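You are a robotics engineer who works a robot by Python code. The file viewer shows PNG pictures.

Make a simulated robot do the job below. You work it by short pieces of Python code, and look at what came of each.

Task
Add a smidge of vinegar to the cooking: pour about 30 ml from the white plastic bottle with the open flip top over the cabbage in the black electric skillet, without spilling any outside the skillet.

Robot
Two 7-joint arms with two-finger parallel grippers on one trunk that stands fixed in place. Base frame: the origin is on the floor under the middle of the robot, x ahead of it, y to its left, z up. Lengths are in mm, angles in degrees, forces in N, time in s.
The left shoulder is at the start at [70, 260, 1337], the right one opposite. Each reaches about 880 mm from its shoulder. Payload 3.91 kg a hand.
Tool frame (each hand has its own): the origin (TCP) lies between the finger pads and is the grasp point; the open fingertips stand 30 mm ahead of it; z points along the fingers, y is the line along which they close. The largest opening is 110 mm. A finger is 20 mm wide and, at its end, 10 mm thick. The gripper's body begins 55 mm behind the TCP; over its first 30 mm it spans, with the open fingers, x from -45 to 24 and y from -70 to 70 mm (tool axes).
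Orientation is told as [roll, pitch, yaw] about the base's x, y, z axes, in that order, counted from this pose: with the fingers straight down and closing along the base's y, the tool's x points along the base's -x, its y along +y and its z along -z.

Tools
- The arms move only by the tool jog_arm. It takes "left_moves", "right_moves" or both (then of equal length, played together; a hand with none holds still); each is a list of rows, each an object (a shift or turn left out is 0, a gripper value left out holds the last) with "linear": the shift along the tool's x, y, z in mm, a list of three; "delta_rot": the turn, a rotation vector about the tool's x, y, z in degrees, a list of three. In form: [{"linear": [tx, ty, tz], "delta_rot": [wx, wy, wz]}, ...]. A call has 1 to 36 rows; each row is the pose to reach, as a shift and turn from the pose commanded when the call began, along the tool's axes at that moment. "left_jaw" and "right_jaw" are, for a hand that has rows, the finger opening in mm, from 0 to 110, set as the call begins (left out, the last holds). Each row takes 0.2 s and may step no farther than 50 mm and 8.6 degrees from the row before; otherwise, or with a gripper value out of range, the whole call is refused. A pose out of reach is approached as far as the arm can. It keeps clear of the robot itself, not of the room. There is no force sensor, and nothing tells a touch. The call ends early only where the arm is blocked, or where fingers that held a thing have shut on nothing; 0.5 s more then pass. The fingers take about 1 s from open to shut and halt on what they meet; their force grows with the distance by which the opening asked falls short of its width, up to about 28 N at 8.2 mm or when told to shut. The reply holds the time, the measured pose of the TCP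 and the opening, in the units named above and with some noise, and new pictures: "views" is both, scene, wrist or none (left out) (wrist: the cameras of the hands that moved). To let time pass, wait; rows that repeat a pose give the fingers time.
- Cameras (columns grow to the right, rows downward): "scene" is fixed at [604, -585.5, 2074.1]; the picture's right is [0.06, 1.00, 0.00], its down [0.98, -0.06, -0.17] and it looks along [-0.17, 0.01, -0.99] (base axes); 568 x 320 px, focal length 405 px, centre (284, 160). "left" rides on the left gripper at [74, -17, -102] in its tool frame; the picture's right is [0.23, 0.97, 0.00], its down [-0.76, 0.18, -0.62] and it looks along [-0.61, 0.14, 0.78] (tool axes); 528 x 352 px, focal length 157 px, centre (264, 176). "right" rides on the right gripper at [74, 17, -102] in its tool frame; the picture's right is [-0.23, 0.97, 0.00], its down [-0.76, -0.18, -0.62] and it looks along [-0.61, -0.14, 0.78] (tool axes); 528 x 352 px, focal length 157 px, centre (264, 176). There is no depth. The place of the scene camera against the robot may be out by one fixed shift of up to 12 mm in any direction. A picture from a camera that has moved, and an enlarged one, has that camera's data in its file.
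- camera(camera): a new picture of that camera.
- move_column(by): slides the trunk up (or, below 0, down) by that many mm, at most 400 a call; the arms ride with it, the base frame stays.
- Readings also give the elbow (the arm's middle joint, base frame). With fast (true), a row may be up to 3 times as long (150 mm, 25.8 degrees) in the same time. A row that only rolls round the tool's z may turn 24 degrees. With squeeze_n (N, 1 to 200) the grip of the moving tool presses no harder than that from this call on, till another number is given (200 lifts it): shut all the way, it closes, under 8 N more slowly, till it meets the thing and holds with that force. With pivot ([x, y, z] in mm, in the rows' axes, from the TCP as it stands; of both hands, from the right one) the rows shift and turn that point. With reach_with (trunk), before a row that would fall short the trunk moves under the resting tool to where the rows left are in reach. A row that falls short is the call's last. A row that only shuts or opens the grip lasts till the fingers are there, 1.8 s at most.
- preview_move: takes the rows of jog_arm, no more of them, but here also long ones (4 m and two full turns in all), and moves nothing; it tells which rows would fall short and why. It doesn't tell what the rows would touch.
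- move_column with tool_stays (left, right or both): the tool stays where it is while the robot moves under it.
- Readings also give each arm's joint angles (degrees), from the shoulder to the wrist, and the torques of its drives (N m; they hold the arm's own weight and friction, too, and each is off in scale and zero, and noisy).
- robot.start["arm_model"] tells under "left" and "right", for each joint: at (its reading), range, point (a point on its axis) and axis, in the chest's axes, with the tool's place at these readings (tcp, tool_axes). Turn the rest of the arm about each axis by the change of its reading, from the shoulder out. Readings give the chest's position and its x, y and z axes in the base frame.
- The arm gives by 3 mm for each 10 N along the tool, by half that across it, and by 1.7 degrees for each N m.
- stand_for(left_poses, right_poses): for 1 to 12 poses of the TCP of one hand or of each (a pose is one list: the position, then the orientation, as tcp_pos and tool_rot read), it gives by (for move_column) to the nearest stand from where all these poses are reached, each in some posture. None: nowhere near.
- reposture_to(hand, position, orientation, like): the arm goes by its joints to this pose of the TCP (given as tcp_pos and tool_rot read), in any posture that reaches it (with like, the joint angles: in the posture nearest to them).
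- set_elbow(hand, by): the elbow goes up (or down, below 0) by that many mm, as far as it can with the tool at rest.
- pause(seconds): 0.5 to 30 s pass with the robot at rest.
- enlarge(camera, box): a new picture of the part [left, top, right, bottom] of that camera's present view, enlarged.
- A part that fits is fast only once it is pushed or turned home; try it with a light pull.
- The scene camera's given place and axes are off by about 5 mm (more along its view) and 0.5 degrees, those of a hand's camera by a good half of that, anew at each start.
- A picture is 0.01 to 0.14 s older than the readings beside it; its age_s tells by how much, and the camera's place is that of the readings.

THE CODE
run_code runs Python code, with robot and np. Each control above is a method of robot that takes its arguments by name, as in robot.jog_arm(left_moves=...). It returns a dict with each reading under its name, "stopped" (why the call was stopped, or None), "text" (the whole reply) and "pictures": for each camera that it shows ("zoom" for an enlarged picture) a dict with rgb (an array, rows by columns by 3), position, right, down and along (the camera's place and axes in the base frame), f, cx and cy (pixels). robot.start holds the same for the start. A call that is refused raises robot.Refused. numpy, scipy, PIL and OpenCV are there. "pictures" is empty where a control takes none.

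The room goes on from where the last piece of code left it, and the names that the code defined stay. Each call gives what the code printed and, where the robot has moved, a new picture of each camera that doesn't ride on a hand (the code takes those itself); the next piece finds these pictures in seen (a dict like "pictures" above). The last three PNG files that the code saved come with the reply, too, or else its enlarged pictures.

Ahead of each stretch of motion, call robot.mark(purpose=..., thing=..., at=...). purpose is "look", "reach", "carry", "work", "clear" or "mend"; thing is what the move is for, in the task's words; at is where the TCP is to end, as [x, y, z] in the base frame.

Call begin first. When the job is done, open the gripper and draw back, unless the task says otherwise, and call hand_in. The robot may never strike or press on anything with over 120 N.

Request:
begin()

```text
The code runs in /workdir/runs/start0.
clock: 0.0
left_tcp_pos: [448.4, -91.7, 1313.1]
left_tool_rot: [0.0, -0.1, 0.0]
left_width: 110.0
left_joint angles: [141.4, -15.0, -116.8, 83.0, -51.9, 53.7, -165.3]
left_joint torques: [16.7, 10.27, 3.31, -6.27, -0.03, -0.04, -0.01]
left_elbow: [305.6, 134.7, 1608.7]
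right_tcp_pos: [301.8, -455.6, 1348.3]
right_tool_rot: [0.1, 0.0, -0.1]
right_width: 110.2
right_joint angles: [10.2, 136.7, 8.7, 127.2, -71.6, 47.6, 134.8]
right_joint torques: [4.08, 14.48, 4.01, -6.48, 0.14, 0.08, 0.13]
right_elbow: [49.4, -517.6, 1620.1]
trunk travel left (down, up): [-847.0, 93.0]
chest position: [-0.3, -0.7, 1337.1]
chest axes: [[1.0, -0.0004, -0.0001], [0.0004, 1.0, 0.0003], [0.0001, -0.0003, 1.0]]
at 0 s; pictures: scene
```

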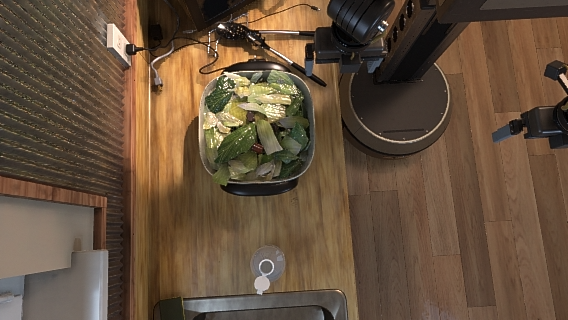

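```python
from PIL import Image
import json
print({k:v for k,v in robot.start.items() if k not in('pictures',)})
def save(p,name,scale=1):
    im=Image.fromarray(np.asarray(p['rgb']).astype(np.uint8))
    if scale!=1: im=im.resize((int(im.width*scale),int(im.height*scale)),Image.LANCZOS)
    im.save(name)
sc=robot.camera(camera='scene')['pictures']['scene']; save(sc,'scene.png',2.5)
l=robot.camera(camera='left')['pictures']['left']; save(l,'left.png',2)
r=robot.camera(camera='right')['pictures']['right']; save(r,'right.png',2)
for p in (sc,l,r): print({k:v for k,v in p.items() if k!='rgb'})
```

```text
{'stopped': None, 'text': 'clock: 0.0\nleft_tcp_pos: [448.4, -91.7, 1313.1]\nleft_tool_rot: [0.0, -0.1, 0.0]\nleft_width: 110.0\nleft_joint angles: [141.4, -15.0, -116.8, 83.0, -51.9, 53.7, -165.3]\nleft_joint torques: [16.7, 10.27, 3.31, -6.27, -0.03, -0.04, -0.01]\nleft_elbow: [305.6, 134.7, 1608.7]\nright_tcp_pos: [301.8, -455.6, 1348.3]\nright_tool_rot: [0.1, 0.0, -0.1]\nright_width: 110.2\nright_joint angles: [10.2, 136.7, 8.7, 127.2, -71.6, 47.6, 134.8]\nright_joint torques: [4.08, 14.48, 4.01, -6.48, 0.14, 0.08, 0.13]\nright_elbow: [49.4, -517.6, 1620.1]\ntrunk travel left (down, up): [-847.0, 93.0]\nchest position: [-0.3, -0.7, 1337.1]\nchest axes: [[1.0, -0.0004, -0.0001], [0.0004, 1.0, 0.0003], [0.0001, -0.0003, 1.0]]', 'clock': 0.0, 'left_tcp_pos': [448.4, -91.7, 1313.1], 'left_tool_rot': [0.0, -0.1, 0.0], 'left_width': 110.0, 'left_joint angles': [141.4, -15.0, -116.8, 83.0, -51.9, 53.7, -165.3], 'left_joint torques': [16.7, 10.27, 3.31, -6.27, -0.03, -0.04, -0.01], 'left_elbow': [305.6, 134.7, 1608.7], 'right_tcp_pos': [301.8, -455.6, 1348.3], 'right_tool_rot': [0.1, 0.0, -0.1], 'right_width': 110.2, 'right_joint angles': [10.2, 136.7, 8.7, 127.2, -71.6, 47.6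, 134.8], 'right_joint torques': [4.08, 14.48, 4.01, -6.48, 0.14, 0.08, 0.13], 'right_elbow': [49.4, -517.6, 1620.1], 'trunk travel left (down, up)': [-847.0, 93.0], 'chest position': [-0.3, -0.7, 1337.1], 'chest axes': [[1.0, -0.0004, -0.0001], [0.0004, 1.0, 0.0003], [0.0001, -0.0003, 1.0]], 'arm_model': {'left': {'at': [141.36, -14.97, -116.81, 82.98, -51.89, 53.66, -165.27], 'range': [[-66.0, 170.0], [-23.0, 147.0], [-147.0, 147.0], [2.0, 144.0], [-84.0, 84.0], [-115.0, 115.0], [-172.0, 172.0]], 'point': [[69.9, 188.1, 0.0], [69.9, 260.5, 0.0], [138.3, 231.2, 85.7], [304.5, 136.1, 271.3], [387.4, -74.5, 211.4], [447.8, -90.4, 165.4], [447.8, -90.4, 110.4]], 'axis': [[0.0, -1.0, 0.0003], [-0.7812, 0.0002, 0.6243], [-0.6031, 0.2581, -0.7547], [0.7699, 0.4356, -0.4663], [-0.5731, 0.1508, -0.8055], [0.2544, 0.9671, 0.0], [0.0001, 0.0, 1.0]], 'slides': [False, False, False, False, False, False, False], 'tcp': [447.8, -90.4, -24.6], 'tool_axes': [[-1.0, 0.0003, 0.0001], [0.0003, 1.0, 0.0], [-0.0001, 0.0, -1.0]]}, 'right': {'at': [10.16, 136.74, 8.74, 127.16, -71.57, 47.62, 134.76], 'range': [[-66.0, 170.0], [-23.0, 147.0], [-147.0, 147.0], [2.0, 144.0], [-84.0, 84.0], [-115.0, 115.0], [-172.0, 172.0]], 'point': [[69.9, -187.4, 0.1], [69.9, -259.8, 0.1], [55.3, -337.6, 81.5], [50.8, -515.6, 280.1], [260.1, -413.9, 253.7], [300.4, -454.6, 201.4], [300.4, -454.6, 146.4]], 'axis': [[0.0, -1.0, 0.0003], [-0.9843, 0.0, -0.1765], [-0.1286, -0.6851, 0.717], [-0.2691, 0.72, 0.6397], [0.4741, -0.4791, 0.7387], [0.7102, 0.704, 0.0008], [0.0005, 0.0005, -1.0]], 'slides': [False, False, False, False, False, False, False], 'tcp': [300.5, -454.5, 11.4], 'tool_axes': [[-1.0, 0.0003, -0.0005], [0.0003, 1.0, 0.0005], [0.0005, 0.0005, -1.0]]}}}
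{'position': array([ 604. , -585.5, 2074.1]), 'right': array([0.0623, 0.9981, 0.    ]), 'down': array([ 0.9832, -0.0613, -0.172 ]), 'along': array([-0.1717,  0.0107, -0.9851]), 'f': 404.7, 'cx': 284.0, 'cy': 160.0, 'age_s': 0.067}
{'position': array([ 374.2, -108.9, 1415.1]), 'right': array([-0.2267,  0.974 ,  0.0013]), 'down': array([0.7618, 0.1764, 0.6233]), 'along': array([ 0.6069,  0.1422, -0.7819]), 'f': 156.9, 'cx': 264.0, 'cy': 176.0, 'age_s': 0.056}
{'position': array([ 227. , -437.5, 1451.9]), 'right': array([ 2.273e-01,  9.738e-01, -6.000e-04]), 'down': array([ 0.7615, -0.1774,  0.6235]), 'along': array([ 0.6071, -0.1422, -0.7818]), 'f': 156.9, 'cx': 264.0, 'cy': 176.0, 'age_s': 0.04}
at 0 s; pictures: scene.png, left.png, right.png
```

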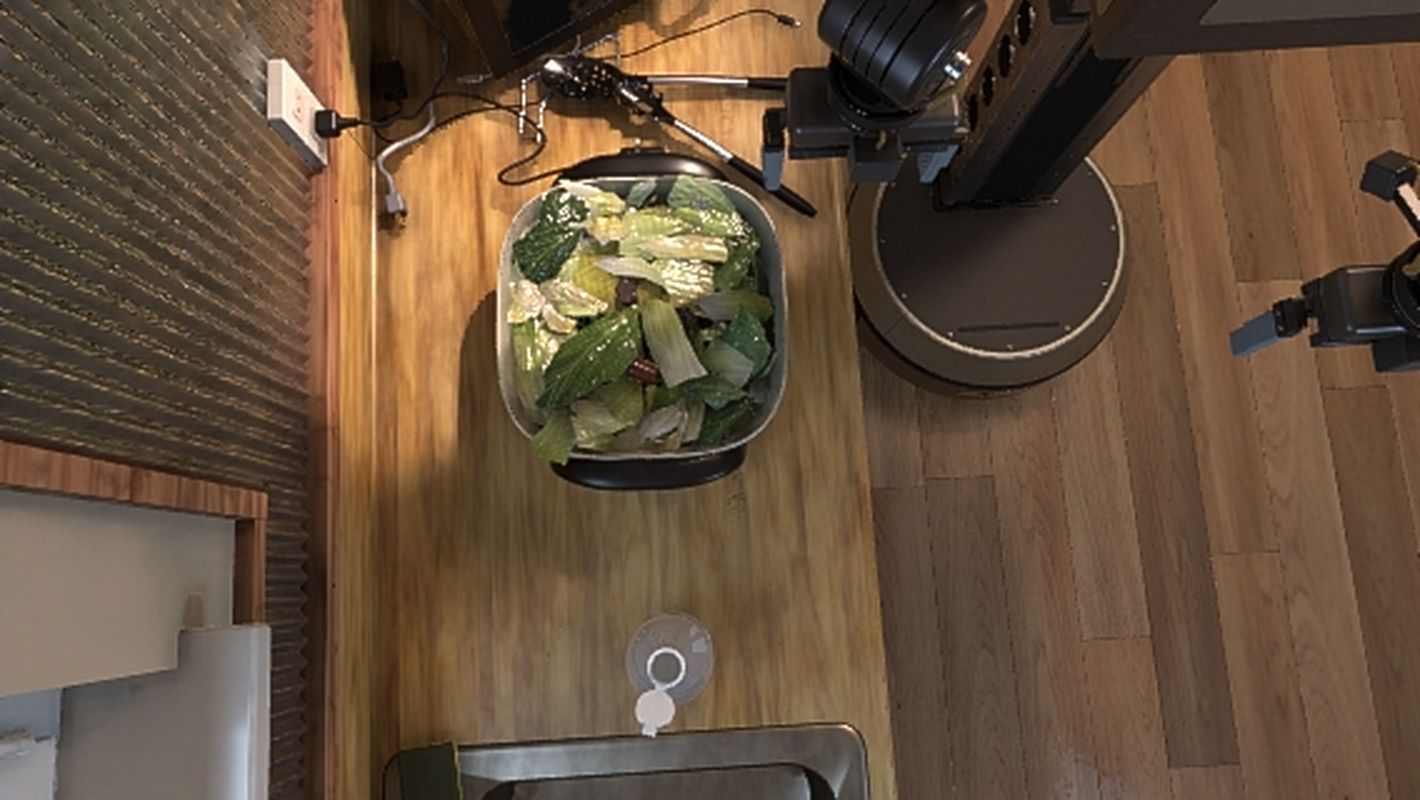

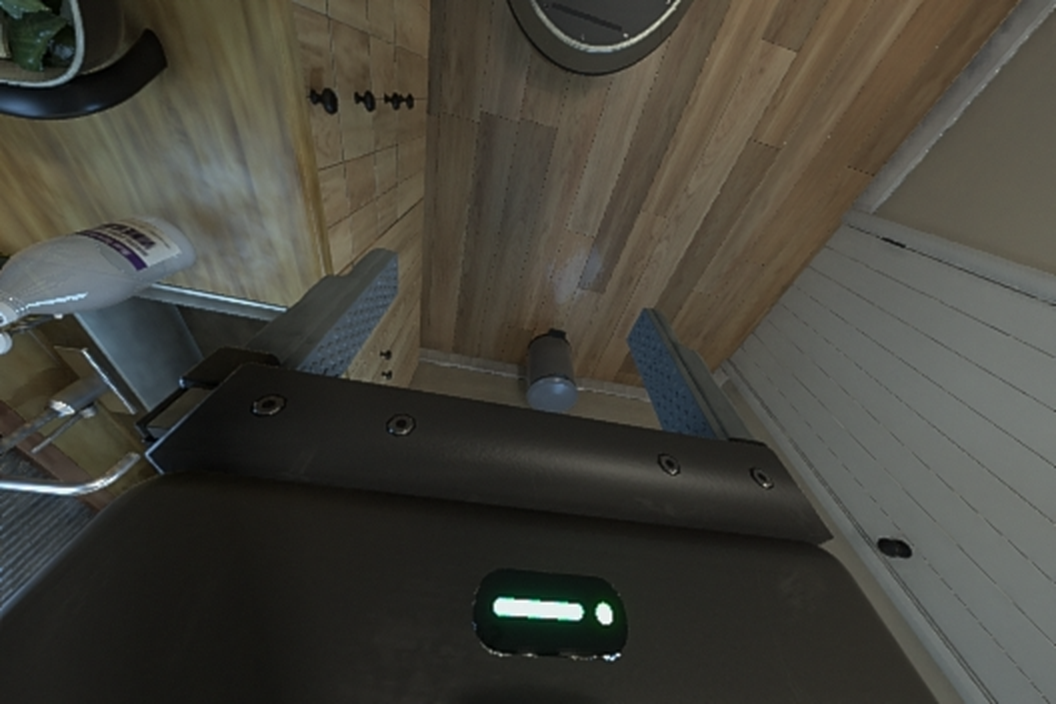

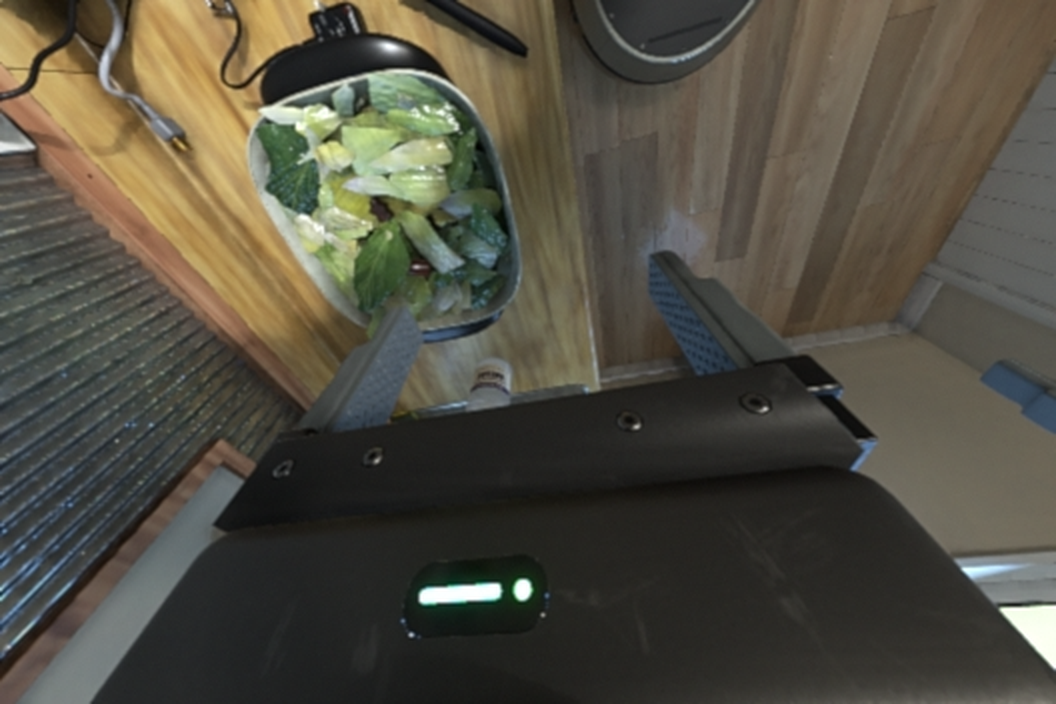

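```python
z1=robot.enlarge(camera='scene',box=[230,235,310,305])['pictures']['zoom']; save(z1,'z1.png',2)
z2=robot.enlarge(camera='left',box=[0,95,120,185])['pictures']['zoom']; save(z2,'z2.png',2)
z3=robot.enlarge(camera='right',box=[210,165,280,215])['pictures']['zoom']; save(z3,'z3.png',2)
for p in (z1,z2,z3): print(p['rgb'].shape,{k:v for k,v in p.items() if k!='rgb'})
```

```text
(320, 568, 3) {'position': array([ 604. , -585.5, 2074.1]), 'right': array([0.0623, 0.9981, 0.    ]), 'down': array([ 0.9832, -0.0613, -0.172 ]), 'along': array([-0.1717,  0.0107, -0.9851]), 'f': 1850.0, 'cx': 348.0, 'cy': -342.9, 'age_s': 0.067}
(352, 528, 3) {'position': array([ 374.2, -108.9, 1415.1]), 'right': array([-0.2267,  0.974 ,  0.0013]), 'down': array([0.7618, 0.1764, 0.6233]), 'along': array([ 0.6069,  0.1422, -0.7819]), 'f': 613.8, 'cx': 1032.5, 'cy': 316.8, 'age_s': 0.056}
(352, 528, 3) {'position': array([ 227. , -437.5, 1451.9]), 'right': array([ 2.273e-01,  9.738e-01, -6.000e-04]), 'down': array([ 0.7615, -0.1774,  0.6235]), 'along': array([ 0.6071, -0.1422, -0.7818]), 'f': 1104.9, 'cx': 397.8, 'cy': 77.4, 'age_s': 0.04}
at 0 s; pictures: z1.png, z2.png, z3.png
```

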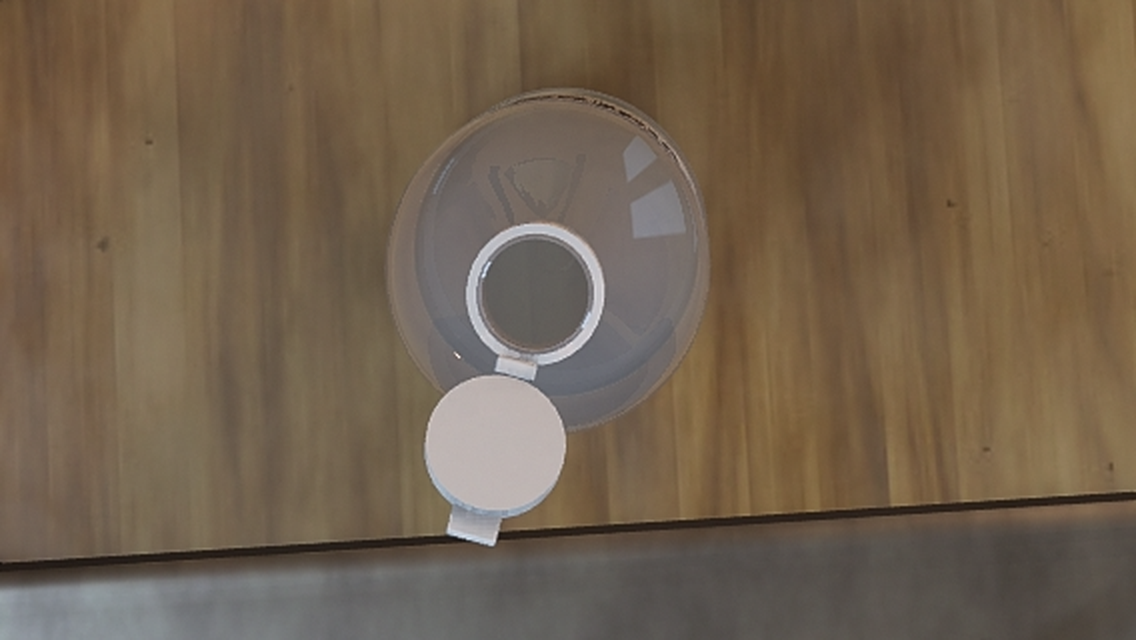

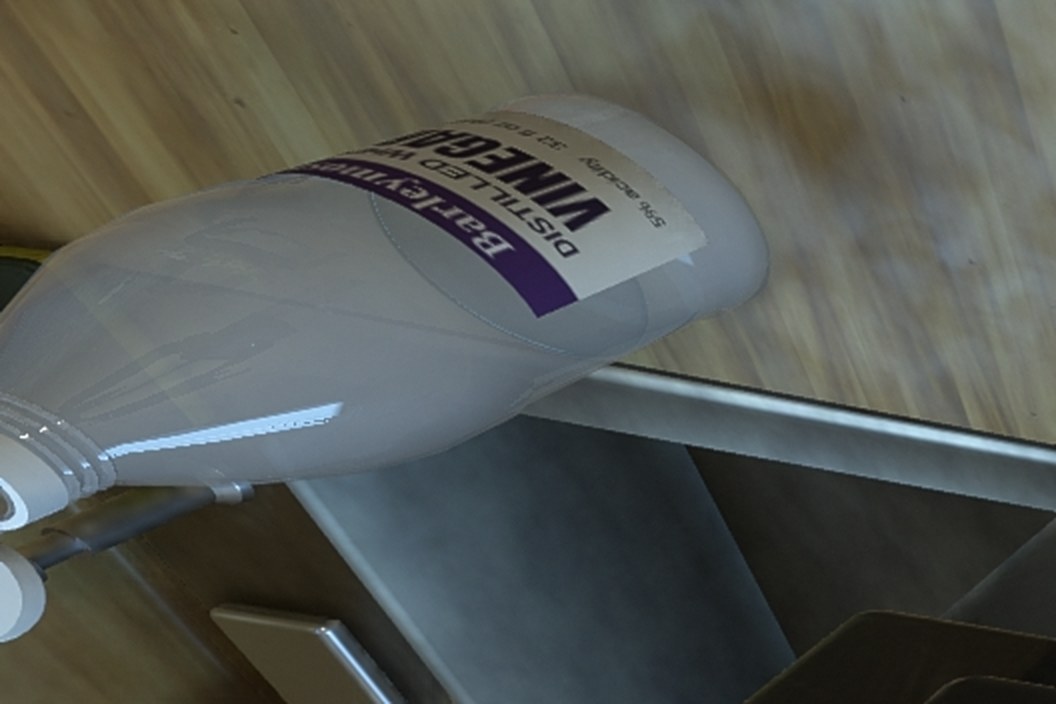

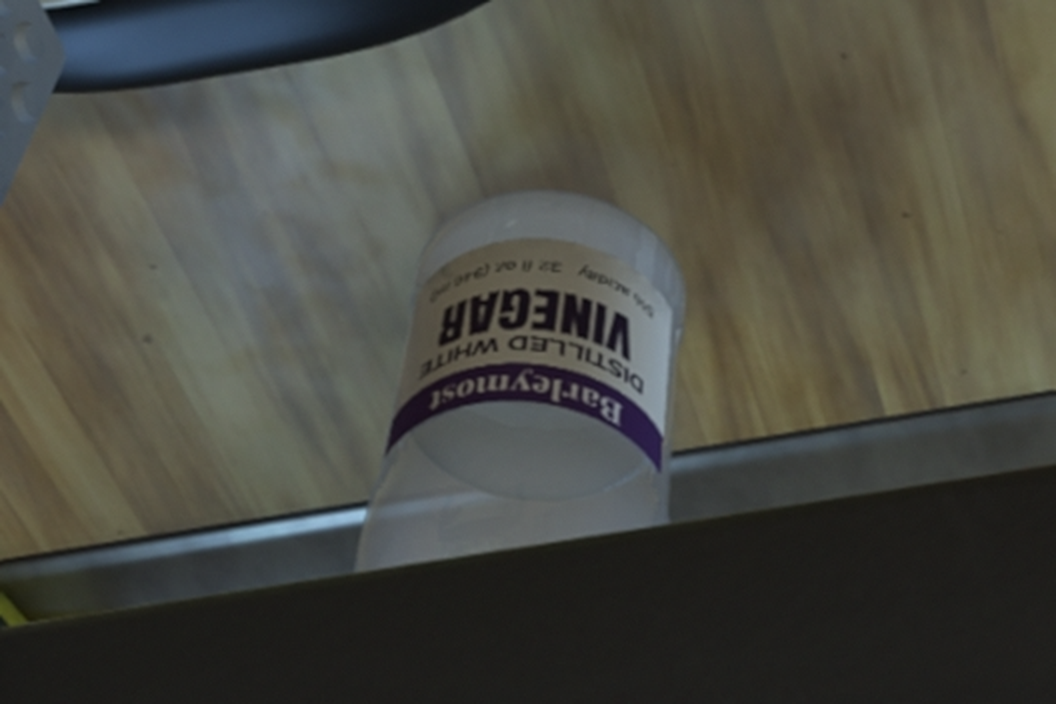

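```python
def ray(p,u,v):
    d=np.array(p['along'])+np.array(p['right'])*(u-p['cx'])/p['f']+np.array(p['down'])*(v-p['cy'])/p['f']
    return np.array(p['position'],float),d/np.linalg.norm(d)
def proj(p,X):
    X=np.asarray(X,float)-np.array(p['position'])
    z=X@np.array(p['along'])
    return np.stack([p['cx']+p['f']*(X@np.array(p['right']))/z,p['cy']+p['f']*(X@np.array(p['down']))/z],-1)
def tri(*rs):
    A=np.zeros((3,3));b=np.zeros(3)
    for o,d in rs:
        M=np.eye(3)-np.outer(d,d);A+=M;b+=M@o
    X=np.linalg.solve(A,b)
    return X,[float(np.linalg.norm(np.cross(X-o,d))) for o,d in rs]
def onz(p,u,v,z):
    o,d=ray(p,u,v);return o+d*(z-o[2])/d[2]
# wood specks
print(tri(ray(z1,149/2,142/2),ray(z2,233/2,30/2),ray(z3,153/2,266/2)))
print(tri(ray(z1,103/2,244/2),ray(z2,238/2,103/2),ray(z3,148/2,339/2)))
print(tri(ray(z1,951/2,203/2),ray(z2,904/2,98/2),ray(z3,905/2,214/2)))
print(tri(ray(z1,951/2,203/2),ray(z3,844/2,56/2)))
print(tri(ray(z1,986/2,449/2),ray(z2,904/2,98/2),ray(z3,905/2,214/2)))
a=robot.enlarge(camera='left',box=[0,135,60,180])['pictures']['zoom']; save(a,'a.png',2)
b=robot.enlarge(camera='left',box=[25,100,105,155])['pictures']['zoom']; save(b,'b.png',2)
c=robot.enlarge(camera='scene',box=[170,45,340,205])['pictures']['zoom']; save(c,'c.png',2.5)
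for p in (a,b,c): print(p['rgb'].shape,p['f'],p['cx'],p['cy'])
```

```text
(array([ 644.87590267, -755.82130782,  908.5386315 ]), [3.765738636566826, 6.137951878161462, 4.093610438943738])
(array([ 674.77446066, -770.71614622,  909.1652975 ]), [3.536631586908404, 5.851181284393795, 4.326815767735701])
(array([ 652.61322003, -513.6180841 ,  916.55949385]), [28.900430328025898, 44.52731675416565, 18.36096383555629])
(array([ 685.10451995, -516.26447592,  815.492955  ]), [10.642621755415178, 10.64262175541503])
(array([ 692.2518197 , -520.59640699,  887.89230364]), [66.8191339221132, 73.84889003698862, 11.450315447571537])
(352, 528, 3) 1227.7 2065.1 320.7
(352, 528, 3) 1004.4 1537.6 486.4
(320, 568, 3) 809.4 342.0 230.0
at 0 s; pictures: a.png, b.png, c.png
```

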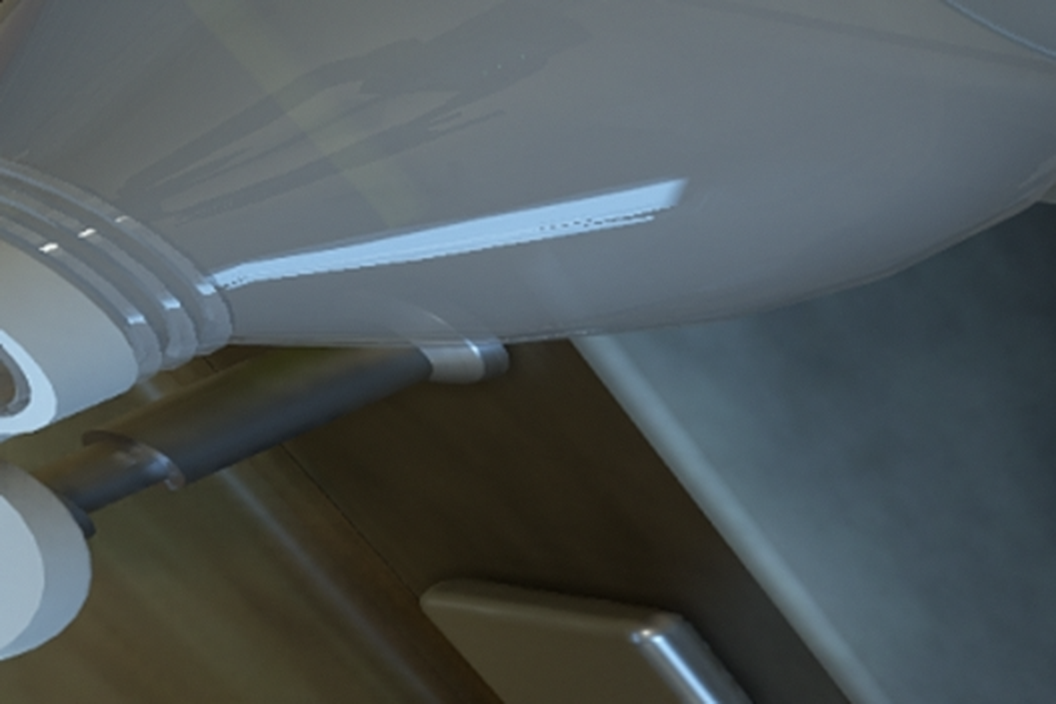

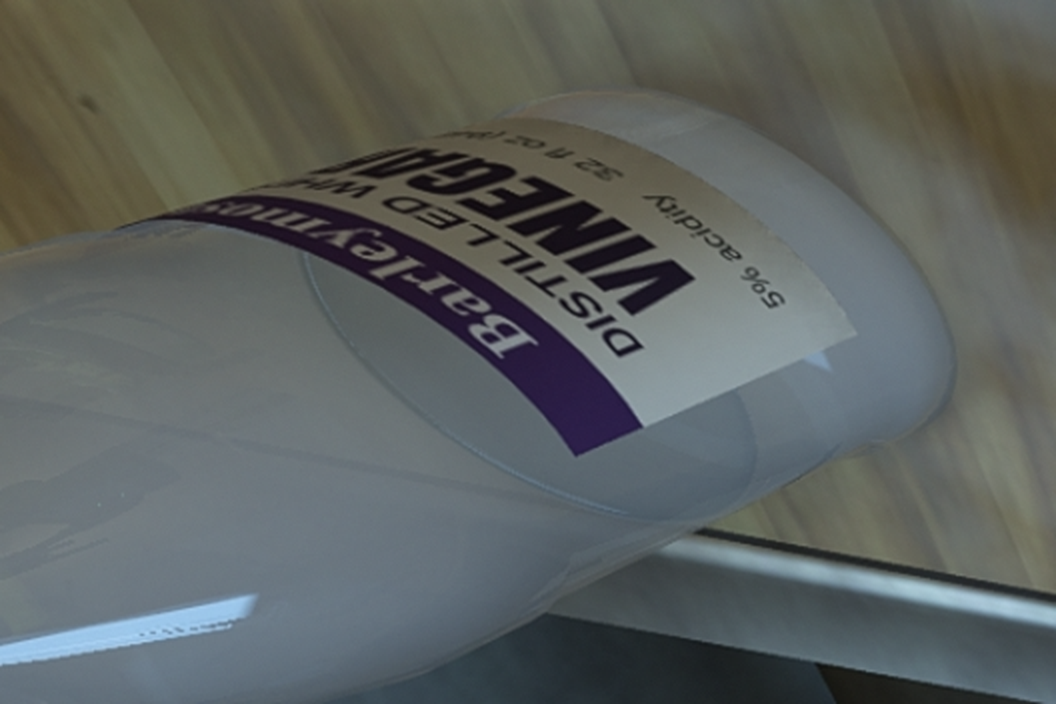

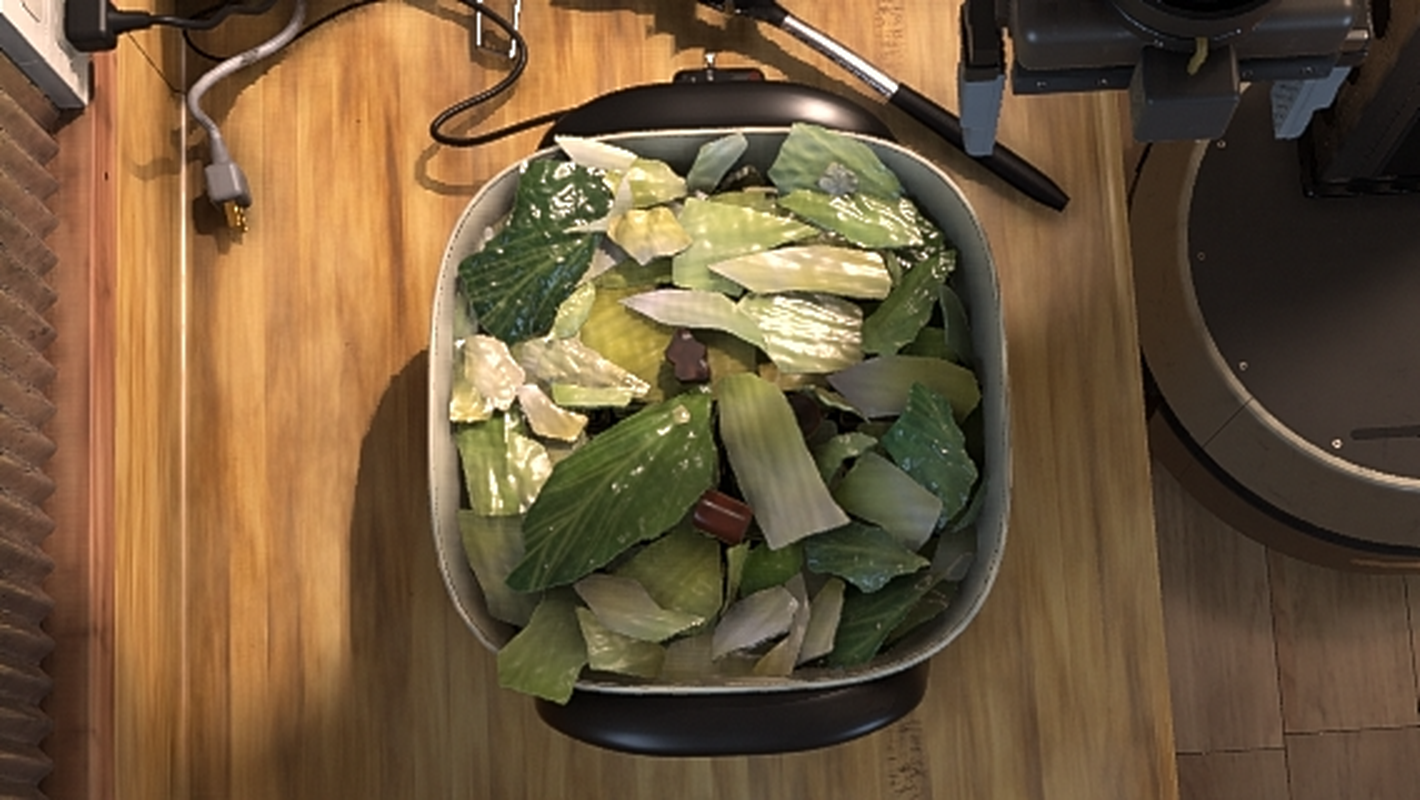

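```python
from scipy.optimize import least_squares
# label points seen in both hand cameras
print('label top corner',tri(ray(b,577/2,456/2),ray(z3,660/2,472/2)))
print('label bottom corner',tri(ray(b,857/2,335/2),ray(z3,673/2,309/2)))
print('speck',tri(ray(z2,233/2,30/2),ray(z3,153/2,266/2)),tri(ray(z2,238/2,103/2),ray(z3,148/2,339/2)),tri(ray(z2,904/2,98/2),ray(z3,844/2,56/2)))
for z in (1140,1160,1180,1200): print(z,onz(z1,535.5/2,293/2,z), np.linalg.norm(onz(z1,466/2,293/2,z)-onz(z1,605/2,293/2,z)))
def axd(r,x0,y0):
    o,d=r; t=((x0-o[0])*d[0]+(y0-o[1])*d[1])/(d[0]**2+d[1]**2)
    P=o+t*d
    s=(d[0]*(P[1]-y0)-d[1]*(P[0]-x0))/np.hypot(d[0],d[1])
    return s,P[2]
up=[(0,314),(25,283),(50,254),(90,232),(140,208),(200,191),(260,177),(300,164),(350,150),(400,135),(450,123),(490,110)]
lo=[(120,484),(200,485),(290,481),(370,471),(445,451),(520,413),(610,363),(690,324),(730,308)]
L3=[(355,570),(368,505),(386,450),(402,360),(417,275)]
R3=[(668,520),(671,450),(675,380),(684,320)]
x0,y0=708,-638
for nm,p,pts in(('up',z2,up),('lo',z2,lo),('L3',z3,L3),('R3',z3,R3)):
    print(nm,[tuple(np.round(axd(ray(p,u/2,v/2),x0,y0),1)) for u,v in pts])
d=robot.enlarge(camera='right',box=[100,0,290,180])['pictures']['zoom']; save(d,'d.png',2.5)
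```

```text
label top corner (array([ 667.5415128 , -580.1215319 , 1016.70764598]), [0.7627017976712249, 0.7627017976711874])
label bottom corner (array([ 667.12017767, -579.25560285,  949.20718588]), [0.6666803019182094, 0.6666803019179848])
speck (array([ 634.11293722, -743.17680691,  921.94913547]), [1.726184013905469, 1.7261840139054139]) (array([ 663.28010877, -757.42087967,  922.6766114 ]), [1.4190768691171713, 1.4190768691173652]) (array([ 604.76765852, -511.13014113,  920.52816947]), [1.3375574770892675, 1.337557477089386])
1140 [ 681.66979467 -629.74172456 1140.        ] 34.051350040625444
1160 [ 680.00680795 -628.79446571 1160.        ] 33.322277135355634
1180 [ 678.34382123 -627.84720686 1180.        ] 32.59320423008582
1200 [ 676.68083452 -626.89994801 1200.        ] 31.864131324816128
up [(np.float64(-55.9), np.float64(1074.8)), (np.float64(-61.1), np.float64(1064.4)), (np.float64(-65.9), np.float64(1054.3)), (np.float64(-68.3), np.float64(1042.6)), (np.float64(-70.6), np.float64(1028.0)), (np.float64(-70.5), np.float64(1012.2)), (np.float64(-69.7), np.float64(995.9)), (np.float64(-70.0), np.float64(983.6)), (np.float64(-69.9), np.float64(967.9)), (np.float64(-70.1), np.float64(951.1)), (np.float64(-69.4), np.float64(934.0)), (np.float64(-69.8), np.float64(918.6))]
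lo [(np.float64(-7.7), np.float64(1092.8)), (np.float64(0.6), np.float64(1080.7)), (np.float64(9.4), np.float64(1064.8)), (np.float64(16.3), np.float64(1047.7)), (np.float64(20.6), np.float64(1027.3)), (np.float64(20.3), np.float64(999.4)), (np.float64(18.6), np.float64(960.7)), (np.float64(18.6), np.float64(923.9)), (np.float64(19.7), np.float64(905.2))]
L3 [(np.float64(-45.9), np.float64(1018.5)), (np.float64(-45.9), np.float64(992.9)), (np.float64(-43.9), np.float64(969.2)), (np.float64(-44.5), np.float64(929.0)), (np.float64(-45.2), np.float64(887.5))]
R3 [(np.float64(46.1), np.float64(985.3)), (np.float64(45.7), np.float64(955.3)), (np.float64(45.6), np.float64(923.3)), (np.float64(47.4), np.float64(894.0))]
at 0 s; pictures: d.png
```

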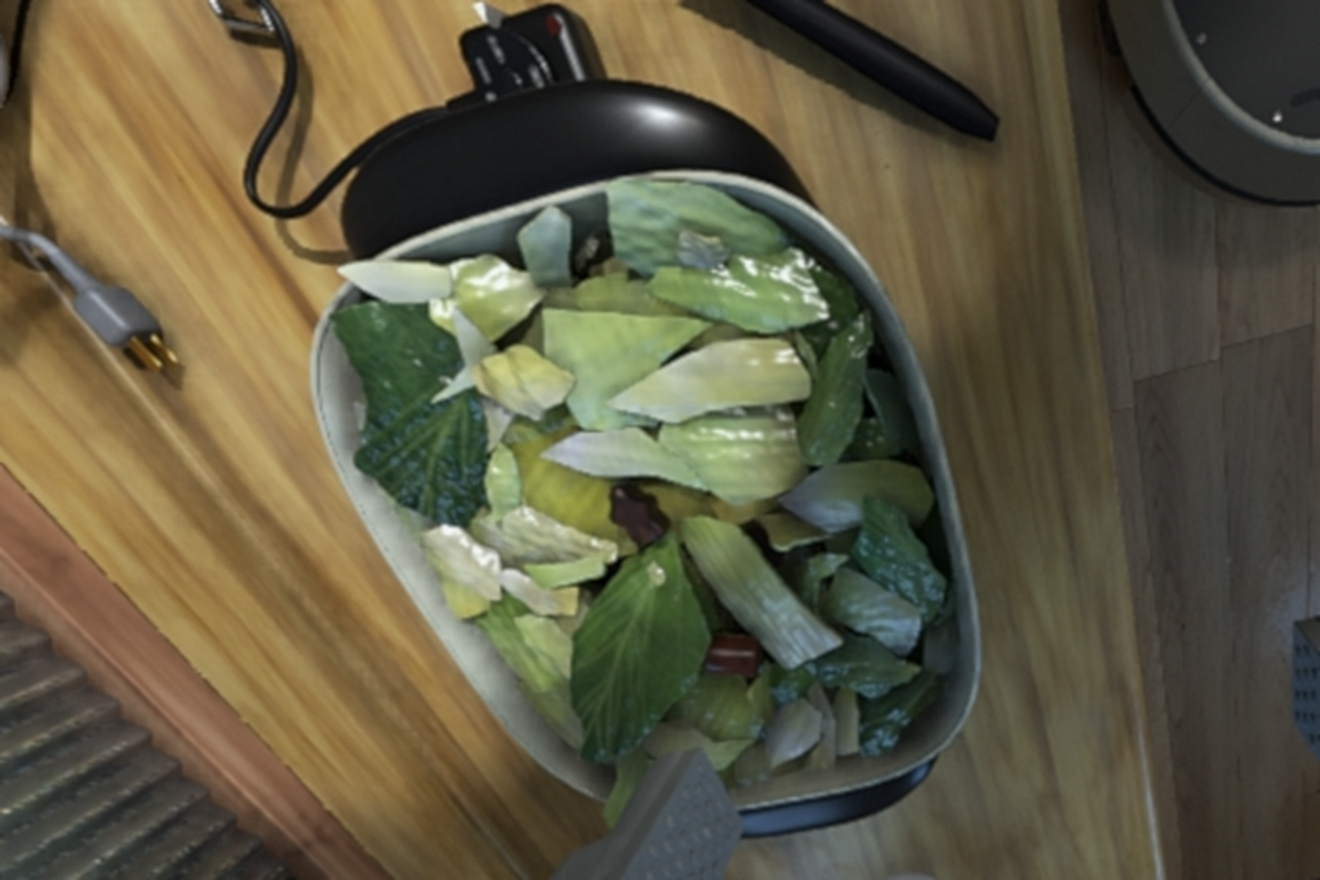

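```python
np.set_printoptions(suppress=True,precision=1,linewidth=160)
def res(q):
    x0,y0,R=q;o=[]
    for p,pts,s in((z2,up[5:],-1),(z2,lo[4:],1),(z3,L3,-1),(z3,R3,1)):
        o+=[axd(ray(p,u/2,v/2),x0,y0)[0]-s*R for u,v in pts]
    return o
q=least_squares(res,[690,-630,45]).x;print(q);x0,y0=q[:2]
for nm,p,pts in(('up',z2,up),('lo',z2,lo),('L3',z3,L3),('R3',z3,R3),('neck',a,[(232,342),(195,356),(160,372),(135,385),(50,425),(400,346),(575,337),(740,316),(890,277),(1040,201)])):
    print(nm,np.array([axd(ray(p,u/2,v/2),x0,y0) for u,v in pts]).T)
# liquid ring
ringb=[(305,255),(318,297),(350,347),(400,397),(450,437),(500,467),(560,495),(620,513),(750,430),(735,392)]
ring3=[(410,432),(430,460),(470,485),(540,499),(600,490),(640,468)]
def fitring(obs,q0,free=False):
    def f(q):
        cx,cy=(q[2:4] if free else (x0,y0))
        return [np.hypot(*(onz(p,u/2,v/2,q[0])[:2]-[cx,cy]))-q[1] for p,pts in obs for u,v in pts]
    s=least_squares(f,list(q0)+([x0,y0] if free else []));return s.x,s.fun
print(fitring([(b,ringb)],[990,43]));print(fitring([(z3,ring3)],[990,43]));print(fitring([(b,ringb),(z3,ring3)],[990,43],True))
print('cap top',fitring([(a,[(0,332),(30,360),(50,390),(56,415),(40,430),(5,437)])],[1170,16]))
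print('bottom',fitring([(b,[(560,93),(640,90),(720,115),(800,160),(880,225),(940,310),(956,370),(930,420)]),(z3,[(440,228),(490,198),(540,190),(610,207),(665,248)])],[925,44]))
for nm,(pc,pd) in dict(leaf1=((556,137),(338,269)),leaf2=((710,267),(607,403)),leaf3=((620,301),(541,455)),leaf4=((849,521),(842,641)),leaf5=((773,549),(786,668)),drop=((680,413),(656,572)),leaf6=((930,563),(921,668)),leaf7=((683,199),(543,309)),leaf8=((793,124),(609,182)),tip=((1065,205),(996,130))).items():
    print(nm,tri(ray(c,pc[0]/2.5,pc[1]/2.5),ray(d,pd[0]/2.5,pd[1]/2.5)))
for u,v in [(430,420),(1010,420),(710,128),(720,690)]: print(onz(c,u/2.5,v/2.5,1040))
print('handle',onz(c,730/2.5,755/2.5,1030))
print('counter edge',onz(sc,850/2.5,240/2.5,915),onz(sc,890/2.5,730/2.5,915),'wall',onz(sc,376/2.5,500/2.5,915))
```

```text
[ 669.2 -621.2   42.1]
up [[ -29.   -33.9  -38.5  -40.8  -42.9  -42.8  -42.1  -42.4  -42.3  -42.4  -41.8  -42.2]
 [1092.6 1082.7 1072.9 1061.8 1047.9 1032.9 1017.5 1005.8  991.   975.   958.8  944.2]]
lo [[  16.6   24.4   32.8   39.3   43.3   43.    41.4   41.4   42.5]
 [1110.6 1099.4 1084.5 1068.5 1049.4 1023.1  986.5  951.8  934.2]]
L3 [[ -42.7  -42.7  -40.8  -41.4  -42. ]
 [1053.7 1030.1 1008.4  971.4  933.3]]
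R3 [[  41.8   41.4   41.3   43. ]
 [1023.1  995.6  966.1  939.2]]
neck [[  16.3   16.1   16.2   16.4   16.8   24.6   32.6   39.3   43.4   43.1]
 [1111.2 1115.2 1119.3 1122.3 1131.9 1099.6 1085.  1068.5 1049.5 1023.2]]
(array([978.3,  39.4]), array([-0.6, -0.2,  0.2, -0.1,  0.2,  0. ,  0.1,  0.2,  0.1, -0. ]))
(array([981.6,  39.9]), array([-0.1,  0.5,  0.3, -0.3, -0.3, -0.1]))
(array([ 976.3,   39.8,  672.6, -623.4]), array([ 0.2,  0.1, -0.2, -1. , -1.1, -1.7, -2. , -2. , -0.8, -0.4,  0.4,  1.5,  1.8,  1.7,  1.8,  1.7]))
cap top (array([1415.1,  591.2]), array([0., 0., 0., 0., 0., 0.]))
bottom (array([927.5,  42. ]), array([ 1.1,  0.8,  0.7,  0.6,  1.3,  1.3,  1.6,  0.8, -0.8, -1.6, -1.7, -2.7, -1.4]))
leaf1 (array([ 167.9, -722.3, 1024.8]), [0.24955077936283732, 0.24955077936262451])
leaf2 (array([ 241.4, -642.8, 1006.8]), [0.06051071310326815, 0.06051071310314211])
leaf3 (array([ 255.2, -693.7,  998.5]), [0.2118235076177063, 0.2118235076178404])
leaf4 (array([ 387.7, -574.2, 1000.8]), [1.229569204415129, 1.2295692044150752])
leaf5 (array([ 399.1, -616.7,  994.1]), [0.7595314973294612, 0.7595314973293915])
drop (array([ 323.1, -662.5, 1004.3]), [1.1469953984941565, 1.1469953984941594])
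leaf6 (array([ 414.1, -531.8, 1004.2]), [1.603557425296344, 1.6035574252963385])
leaf7 (array([ 198.9, -655.9,  998.9]), [0.7243934616119884, 0.7243934616119106])
leaf8 (array([ 168.1, -592.1, 1022.1]), [0.5646937253048746, 0.5646937253048877])
tip (array([ 178.6, -428.9,  896.3]), [1.711282559971971, 1.7112825599719614])
[ 327.3 -792.2 1040. ]
[ 346.3 -487.8 1040. ]
[ 174.5 -637.1 1040. ]
[ 479.3 -647.2 1040. ]
handle [ 512.1 -644.4 1030. ]
counter edge [ 218.5 -393.7  915. ] [ 782.2 -398.2  915. ] wall [ 494.  -961.2  915. ]
at 0 s; pictures: none, as the robot has not moved
```

```python
from scipy.spatial.transform import Rotation as Ro, Slerp
R0=np.diag([-1.,1,-1])
def rpy2R(e): return Ro.from_euler('xyz',e,degrees=True).as_matrix()@R0
def R2rpy(R): return Ro.from_matrix(R@R0.T).as_euler('xyz',degrees=True)
def side(phi,roll=0,pitch=0):
    p=np.radians(phi);z=np.array([np.cos(p),np.sin(p),0]);x=np.array([0,0,1.]);y=np.cross(z,x)
    return np.c_[x,y,z]@Ro.from_euler('z',roll,degrees=True).as_matrix()@Ro.from_euler('y',-pitch,degrees=True).as_matrix()
def rows_from(P0,Rc,poses):
    return [dict(linear=[float(v) for v in Rc.T@(np.array(P)-P0)],delta_rot=[float(v) for v in Ro.from_matrix(Rc.T@R).as_rotvec(degrees=True)]) for P,R in poses]
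Pc=np.array(robot.start['right_tcp_pos']);Rc=rpy2R([0,0,0])
B=np.array([671,-622,1035.])
for phi in (-50,-60,-75,-90):
    Rg=side(phi)
    poses=[(B-Rg[:,2]*130+[0,0,20],Rg),(B,Rg),(B+[0,0,130],Rg),([420,-580,1160],side(-55,40)),([400,-580,1110],side(-55,92))]
    pv=robot.preview_move(right_moves=rows_from(Pc,Rc,poses))
    print(phi,pv['text'],'\n')
print(pv.keys())
print(robot.camera(camera='right')['text'])
```

```text
-50 right hand would fall short: row 1, 2, 3, 4, 5 (row 1: joint 2, 5 at its end (1 is at the shoulder); short by 271.0 mm and 95.0 degrees; another posture of the arm reaches the last pose; with reach_with the robot looks for a place from which the rows are in reach) 

-60 right hand would fall short: row 1, 2, 3, 4, 5 (row 1: joint 2, 5 at its end (1 is at the shoulder); short by 287.0 mm and 94.0 degrees; another posture of the arm reaches the last pose; with reach_with the robot looks for a place from which the rows are in reach) 

-75 right hand would fall short: row 1, 2, 3, 4, 5 (row 1: joint 2, 5 at its end (1 is at the shoulder); short by 313.0 mm and 91.0 degrees; another posture of the arm reaches the last pose; with reach_with the robot looks for a place from which the rows are in reach) 

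-90 right hand would fall short: row 1, 2, 3, 4, 5 (row 1: joint 2, 5 at its end (1 is at the shoulder); short by 340.0 mm and 86.0 degrees; another posture of the arm reaches the last pose; with reach_with the robot looks for a place from which the rows are in reach) 

dict_keys(['stopped', 'text', 'right hand would fall short', 'pictures'])
taken
at 0 s; pictures: scene
```

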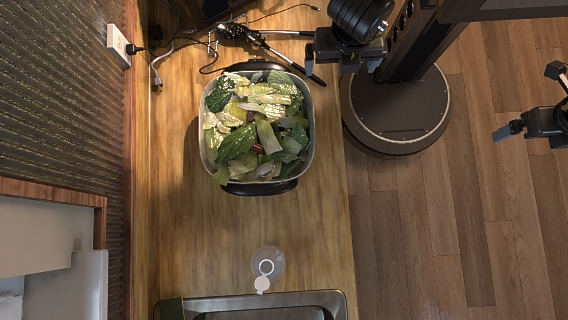

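```python
AM=robot.start['arm_model']
def fk(q,hand='right',cz=1337.1,pts=False):
    m=AM[hand];R=np.eye(3);t=np.zeros(3);P=[];A=[]
    for i in range(7):
        a=np.array(m['axis'][i]);a=a/np.linalg.norm(a);p=np.array(m['point'][i])
        P.append(R@p+t);A.append(R@a)
        Ri=Ro.from_rotvec(a*np.radians(q[i]-m['at'][i])).as_matrix()
        t=t+R@(p-Ri@p);R=R@Ri
    c=np.array([0,0,cz])
    T=R@np.array(m['tcp'])+t+c;Rt=R@np.array(m['tool_axes']).T
    return (T,Rt,np.array(P)+c,np.array(A)) if pts else (T,Rt)
def ik(P,R,q0,hand='right',cz=1337.1,it=80,center=0.0):
    rg=np.array(AM[hand]['range']);q=np.array(q0,float)
    for k in range(it):
        T,Rt,Ps,As=fk(q,hand,cz,True)
        e=np.r_[(np.array(P)-T)/300,Ro.from_matrix(R@Rt.T).as_rotvec()]
        J=np.r_[np.cross(As,T-Ps).T/300,As.T]
        Ji=J.T@np.linalg.inv(J@J.T+1e-3*np.eye(6))
        dq=Ji@e
        if center and k<it-10:
            u=(q-rg.mean(1))/(np.diff(rg)[:,0]/2)
            N=np.eye(7)-np.linalg.pinv(J)@J
            dq+=N@(-center*u**5)
        elif np.linalg.norm(e)<1e-4:break
        dq*=min(1,0.3/max(1e-9,np.abs(dq).max()))
        q=np.clip(q+np.degrees(dq),rg[:,0],rg[:,1])
    return q,np.linalg.norm(e)
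rg=np.array(AM['right']['range']);rng=np.random.default_rng(0)
def sols(P,R,hand='right',cz=1337.1,n=25):
    out=[]
    for k in range(n):
        q,e=ik(P,R,rng.uniform(rg[:,0],rg[:,1]),hand,cz,center=0.5)
        if e<2e-3 and not any(np.abs(q-o).max()<15 for o in out): out.append(q)
    return out
for nm,P,R in(('g-60',B,side(-60)),('g-40',B,side(-40)),('pour',[400,-580,1110],side(-55,92))):
    print(nm)
    for q in sols(P,R): print(q,'elbow',fk(q,pts=True)[2][3],'margin',np.minimum(q-rg[:,0],rg[:,1]-q).min().round())
```

```text
g-60
[  54.4   41.2  -93.1   52.9   51.9  -70.  -105.5] elbow [ 317.2 -486.  1158.6] margin 32.0
[ 59.   -8.7  95.1  61.1 -20.1  10.1 112.1] elbow [ 393.2 -233.2 1139.9] margin 14.0
[  72.5   44.1 -117.7   62.4   -0.8  -81.5  -47.6] elbow [ 343.1 -503.5 1236.3] margin 29.0
g-40
[  47.1   50.6  -83.7   64.6   49.4  -47.3 -107.1] elbow [ 265.6 -533.  1160.3] margin 35.0
[ 56.1  -6.4  97.4  68.4 -32.5 -16.4 118.2] elbow [ 382.7 -248.4 1122.2] margin 17.0
pour
[  -6.4    9.3   15.8  128.8   48.6  -32.5 -105.5] elbow [  57.8 -329.3  964.1] margin 15.0
at 0 s; pictures: none, as the robot has not moved
```

```python
def interp(P0,Ra,P1,Rb,n):
    s=Slerp([0,1],Ro.from_matrix([Ra,Rb]))
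    return [(np.array(P0)*(1-t)+np.array(P1)*t,s(t).as_matrix()) for t in np.linspace(0,1,n+1)[1:]]
def track(q,poses,cz=1337.1,center=0.1,hand='right',show=3):
    worst=0;mm=999
    for i,(P,R) in enumerate(poses):
        q,e=ik(P,R,q,hand,cz,it=16,center=center);worst=max(worst,e);m=np.minimum(q-rg[:,0],rg[:,1]-q).min();mm=min(m,mm)
        if show and (i%show==show-1): print('  ',i,q,'elbow',fk(q,hand,cz,True)[2][3],round(e,3))
    return q,worst,mm
for cz in (1337,1420):
  for pg,pp in((-45,-45),(-60,-60),(-50,-75),(-60,-90)):
    q,e=ik(B,side(pg),[60,45,-100,60,30,-65,-85],cz=cz,center=0.3)
    print(cz,pg,pp,q)
    M=np.array([315,-637,1110.]);Rp=side(pp,92);Tp=M-Rp[:,0]*100
    ps=interp(B,side(pg),B+[0,0,100],side(pg),3)+interp(B+[0,0,100],side(pg),Tp+[40,0,60],side(pp,45),9)+interp(Tp+[40,0,60],side(pp,45),Tp,Rp,6)
    print(track(q,ps,cz,show=6))
```

```text
1337 -45 -45 [  49.2   48.5  -86.7   62.5   51.3  -53.5 -107.4]
   5 [  51.5   62.4  -86.9   96.9   79.6  -64.1 -127.5] elbow [ 229.7 -581.  1212.5] 0.0
   11 [  -5.2   31.1    0.5  135.9   66.8  -46.6 -152.7] elbow [  71.3 -455.7 1011.8] 0.0
   17 [-18.9  22.3   9.6 133.4  49.4 -35.4 -90.7] elbow [ -14.1 -408.6  998. ] 0.0
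(array([-18.9,  22.3,   9.6, 133.4,  49.4, -35.4, -90.7]), np.float64(0.04232198513092706), np.float64(0.0))
1337 -60 -60 [  55.1   41.5  -94.5   53.3   50.9  -70.8 -104. ]
   5 [  94.5   52.7 -147.    92.3   60.2  -98.6  -80.5] elbow [ 313.9 -550.7 1330.3] 0.034
   11 [  87.7   78.9 -115.7  128.4  -23.3 -113.5    3.1] elbow [ 169.9 -625.7 1319.8] 0.0
   17 [  63.1   78.3 -100.2  127.6  -33.9 -115.    66.3] elbow [ 162.4 -624.3 1284.3] 0.079
(array([  63.1,   78.3, -100.2,  127.6,  -33.9, -115. ,   66.3]), np.float64(0.07851914950157747), np.float64(0.0))
1337 -50 -75 [  51.5   46.3  -90.    59.9   52.3  -59.7 -106.8]
   5 [  92.7   48.7 -147.    86.5   82.6  -98.4  -94.7] elbow [ 333.3 -533.  1323.8] 0.197
   11 [  82.9   74.5 -111.9  119.2   -2.8 -115.   -13.8] elbow [ 196.7 -616.7 1310. ] 0.113
   17 [  64.3   75.2 -101.   119.7  -11.3 -115.    47.6] elbow [ 181.2 -617.9 1277.2] 0.158
(array([  64.3,   75.2, -101. ,  119.7,  -11.3, -115. ,   47.6]), np.float64(0.19740152953945705), np.float64(0.0))
1337 -60 -90 [  55.1   41.5  -94.5   53.3   50.9  -70.8 -104. ]
   5 [  88.4   49.8 -141.3   81.9   62.2 -105.3  -86. ] elbow [ 328.3 -536.3 1306. ] 0.0
   11 [  79.    70.2 -107.4  108.4    9.5 -115.   -25.2] elbow [ 221.6 -605.8 1298.5] 0.265
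   17 [  60.6   71.7  -95.   110.     2.5 -115.    34.1] elbow [ 197.8 -609.4 1262.2] 0.274
(array([  60.6,   71.7,  -95. ,  110. ,    2.5, -115. ,   34.1]), np.float64(0.27424986147687586), np.float64(0.0))
1420 -45 -45 [ 43.   37.4 -83.7  40.3  48.3 -43.3 -97.6]
   5 [  41.3   56.5  -82.8   85.8   76.5  -57.1 -118.7] elbow [ 227.6 -558.4 1246.4] 0.0
   11 [ -12.5   38.2  -12.5  124.6   71.8  -34.4 -133.7] elbow [  34.4 -488.8 1119.3] 0.0
   17 [-22.7  23.9   1.9 120.3  52.4 -21.9 -79.1] elbow [ -35.  -414.4 1089.5] 0.0
(array([-22.7,  23.9,   1.9, 120.3,  52.4, -21.9, -79.1]), np.float64(0.014686535578162414), np.float64(0.0))
1420 -60 -60 [ 48.1  29.8 -89.8  28.8  40.9 -59.1 -89. ]
   5 [  73.4   46.5 -138.2   74.7   84.   -95.2  -98.2] elbow [ 327.4 -520.2 1319.4] 0.003
   11 [  80.4   70.7 -123.5  119.2  -23.3 -115.    18.1] elbow [ 214.8 -608.3 1378.5] 0.001
   17 [  59.6   69.5 -109.6  115.7  -33.7 -115.    79.3] elbow [ 202.8 -604.  1330.3] 0.091
(array([  59.6,   69.5, -109.6,  115.7,  -33.7, -115. ,   79.3]), np.float64(0.09588537389579084), np.float64(0.0))
1420 -50 -75 [ 44.6  35.  -85.5  37.1  47.4 -48.8 -96.2]
   5 [  47.4   47.6  -88.7   70.6   84.   -67.  -126.3] elbow [ 275.2 -518.6 1232.8] 0.09
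   11 [  11.9   11.6    5.7  106.3   73.9  -19.4 -159.6] elbow [ 176.3 -338.9 1064.3] 0.0
   17 [   4.8    1.6   18.6  105.7   58.1  -11.3 -105.5] elbow [ 130.8 -280.1 1045.8] 0.0
(array([   4.8,    1.6,   18.6,  105.7,   58.1,  -11.3, -105.5]), np.float64(0.20388293086505474), np.float64(0.0))
1420 -60 -90 [ 48.1  29.8 -89.8  28.8  40.9 -59.1 -89. ]
   5 [  66.8   42.8 -127.4   60.9   84.   -98.9 -104.7] elbow [ 333.1 -499.  1287.1] 0.0
   11 [  70.4   64.7 -111.2   99.7   15.9 -115.   -19.2] elbow [ 243.4 -589.5 1346.4] 0.197
   17 [  52.3   65.2  -96.5   98.9    4.9 -115.    41.5] elbow [ 215.7 -590.4 1303.3] 0.179
(array([  52.3,   65.2,  -96.5,   98.9,    4.9, -115. ,   41.5]), np.float64(0.19714747025822732), np.float64(0.0))
at 0 s; pictures: none, as the robot has not moved
```

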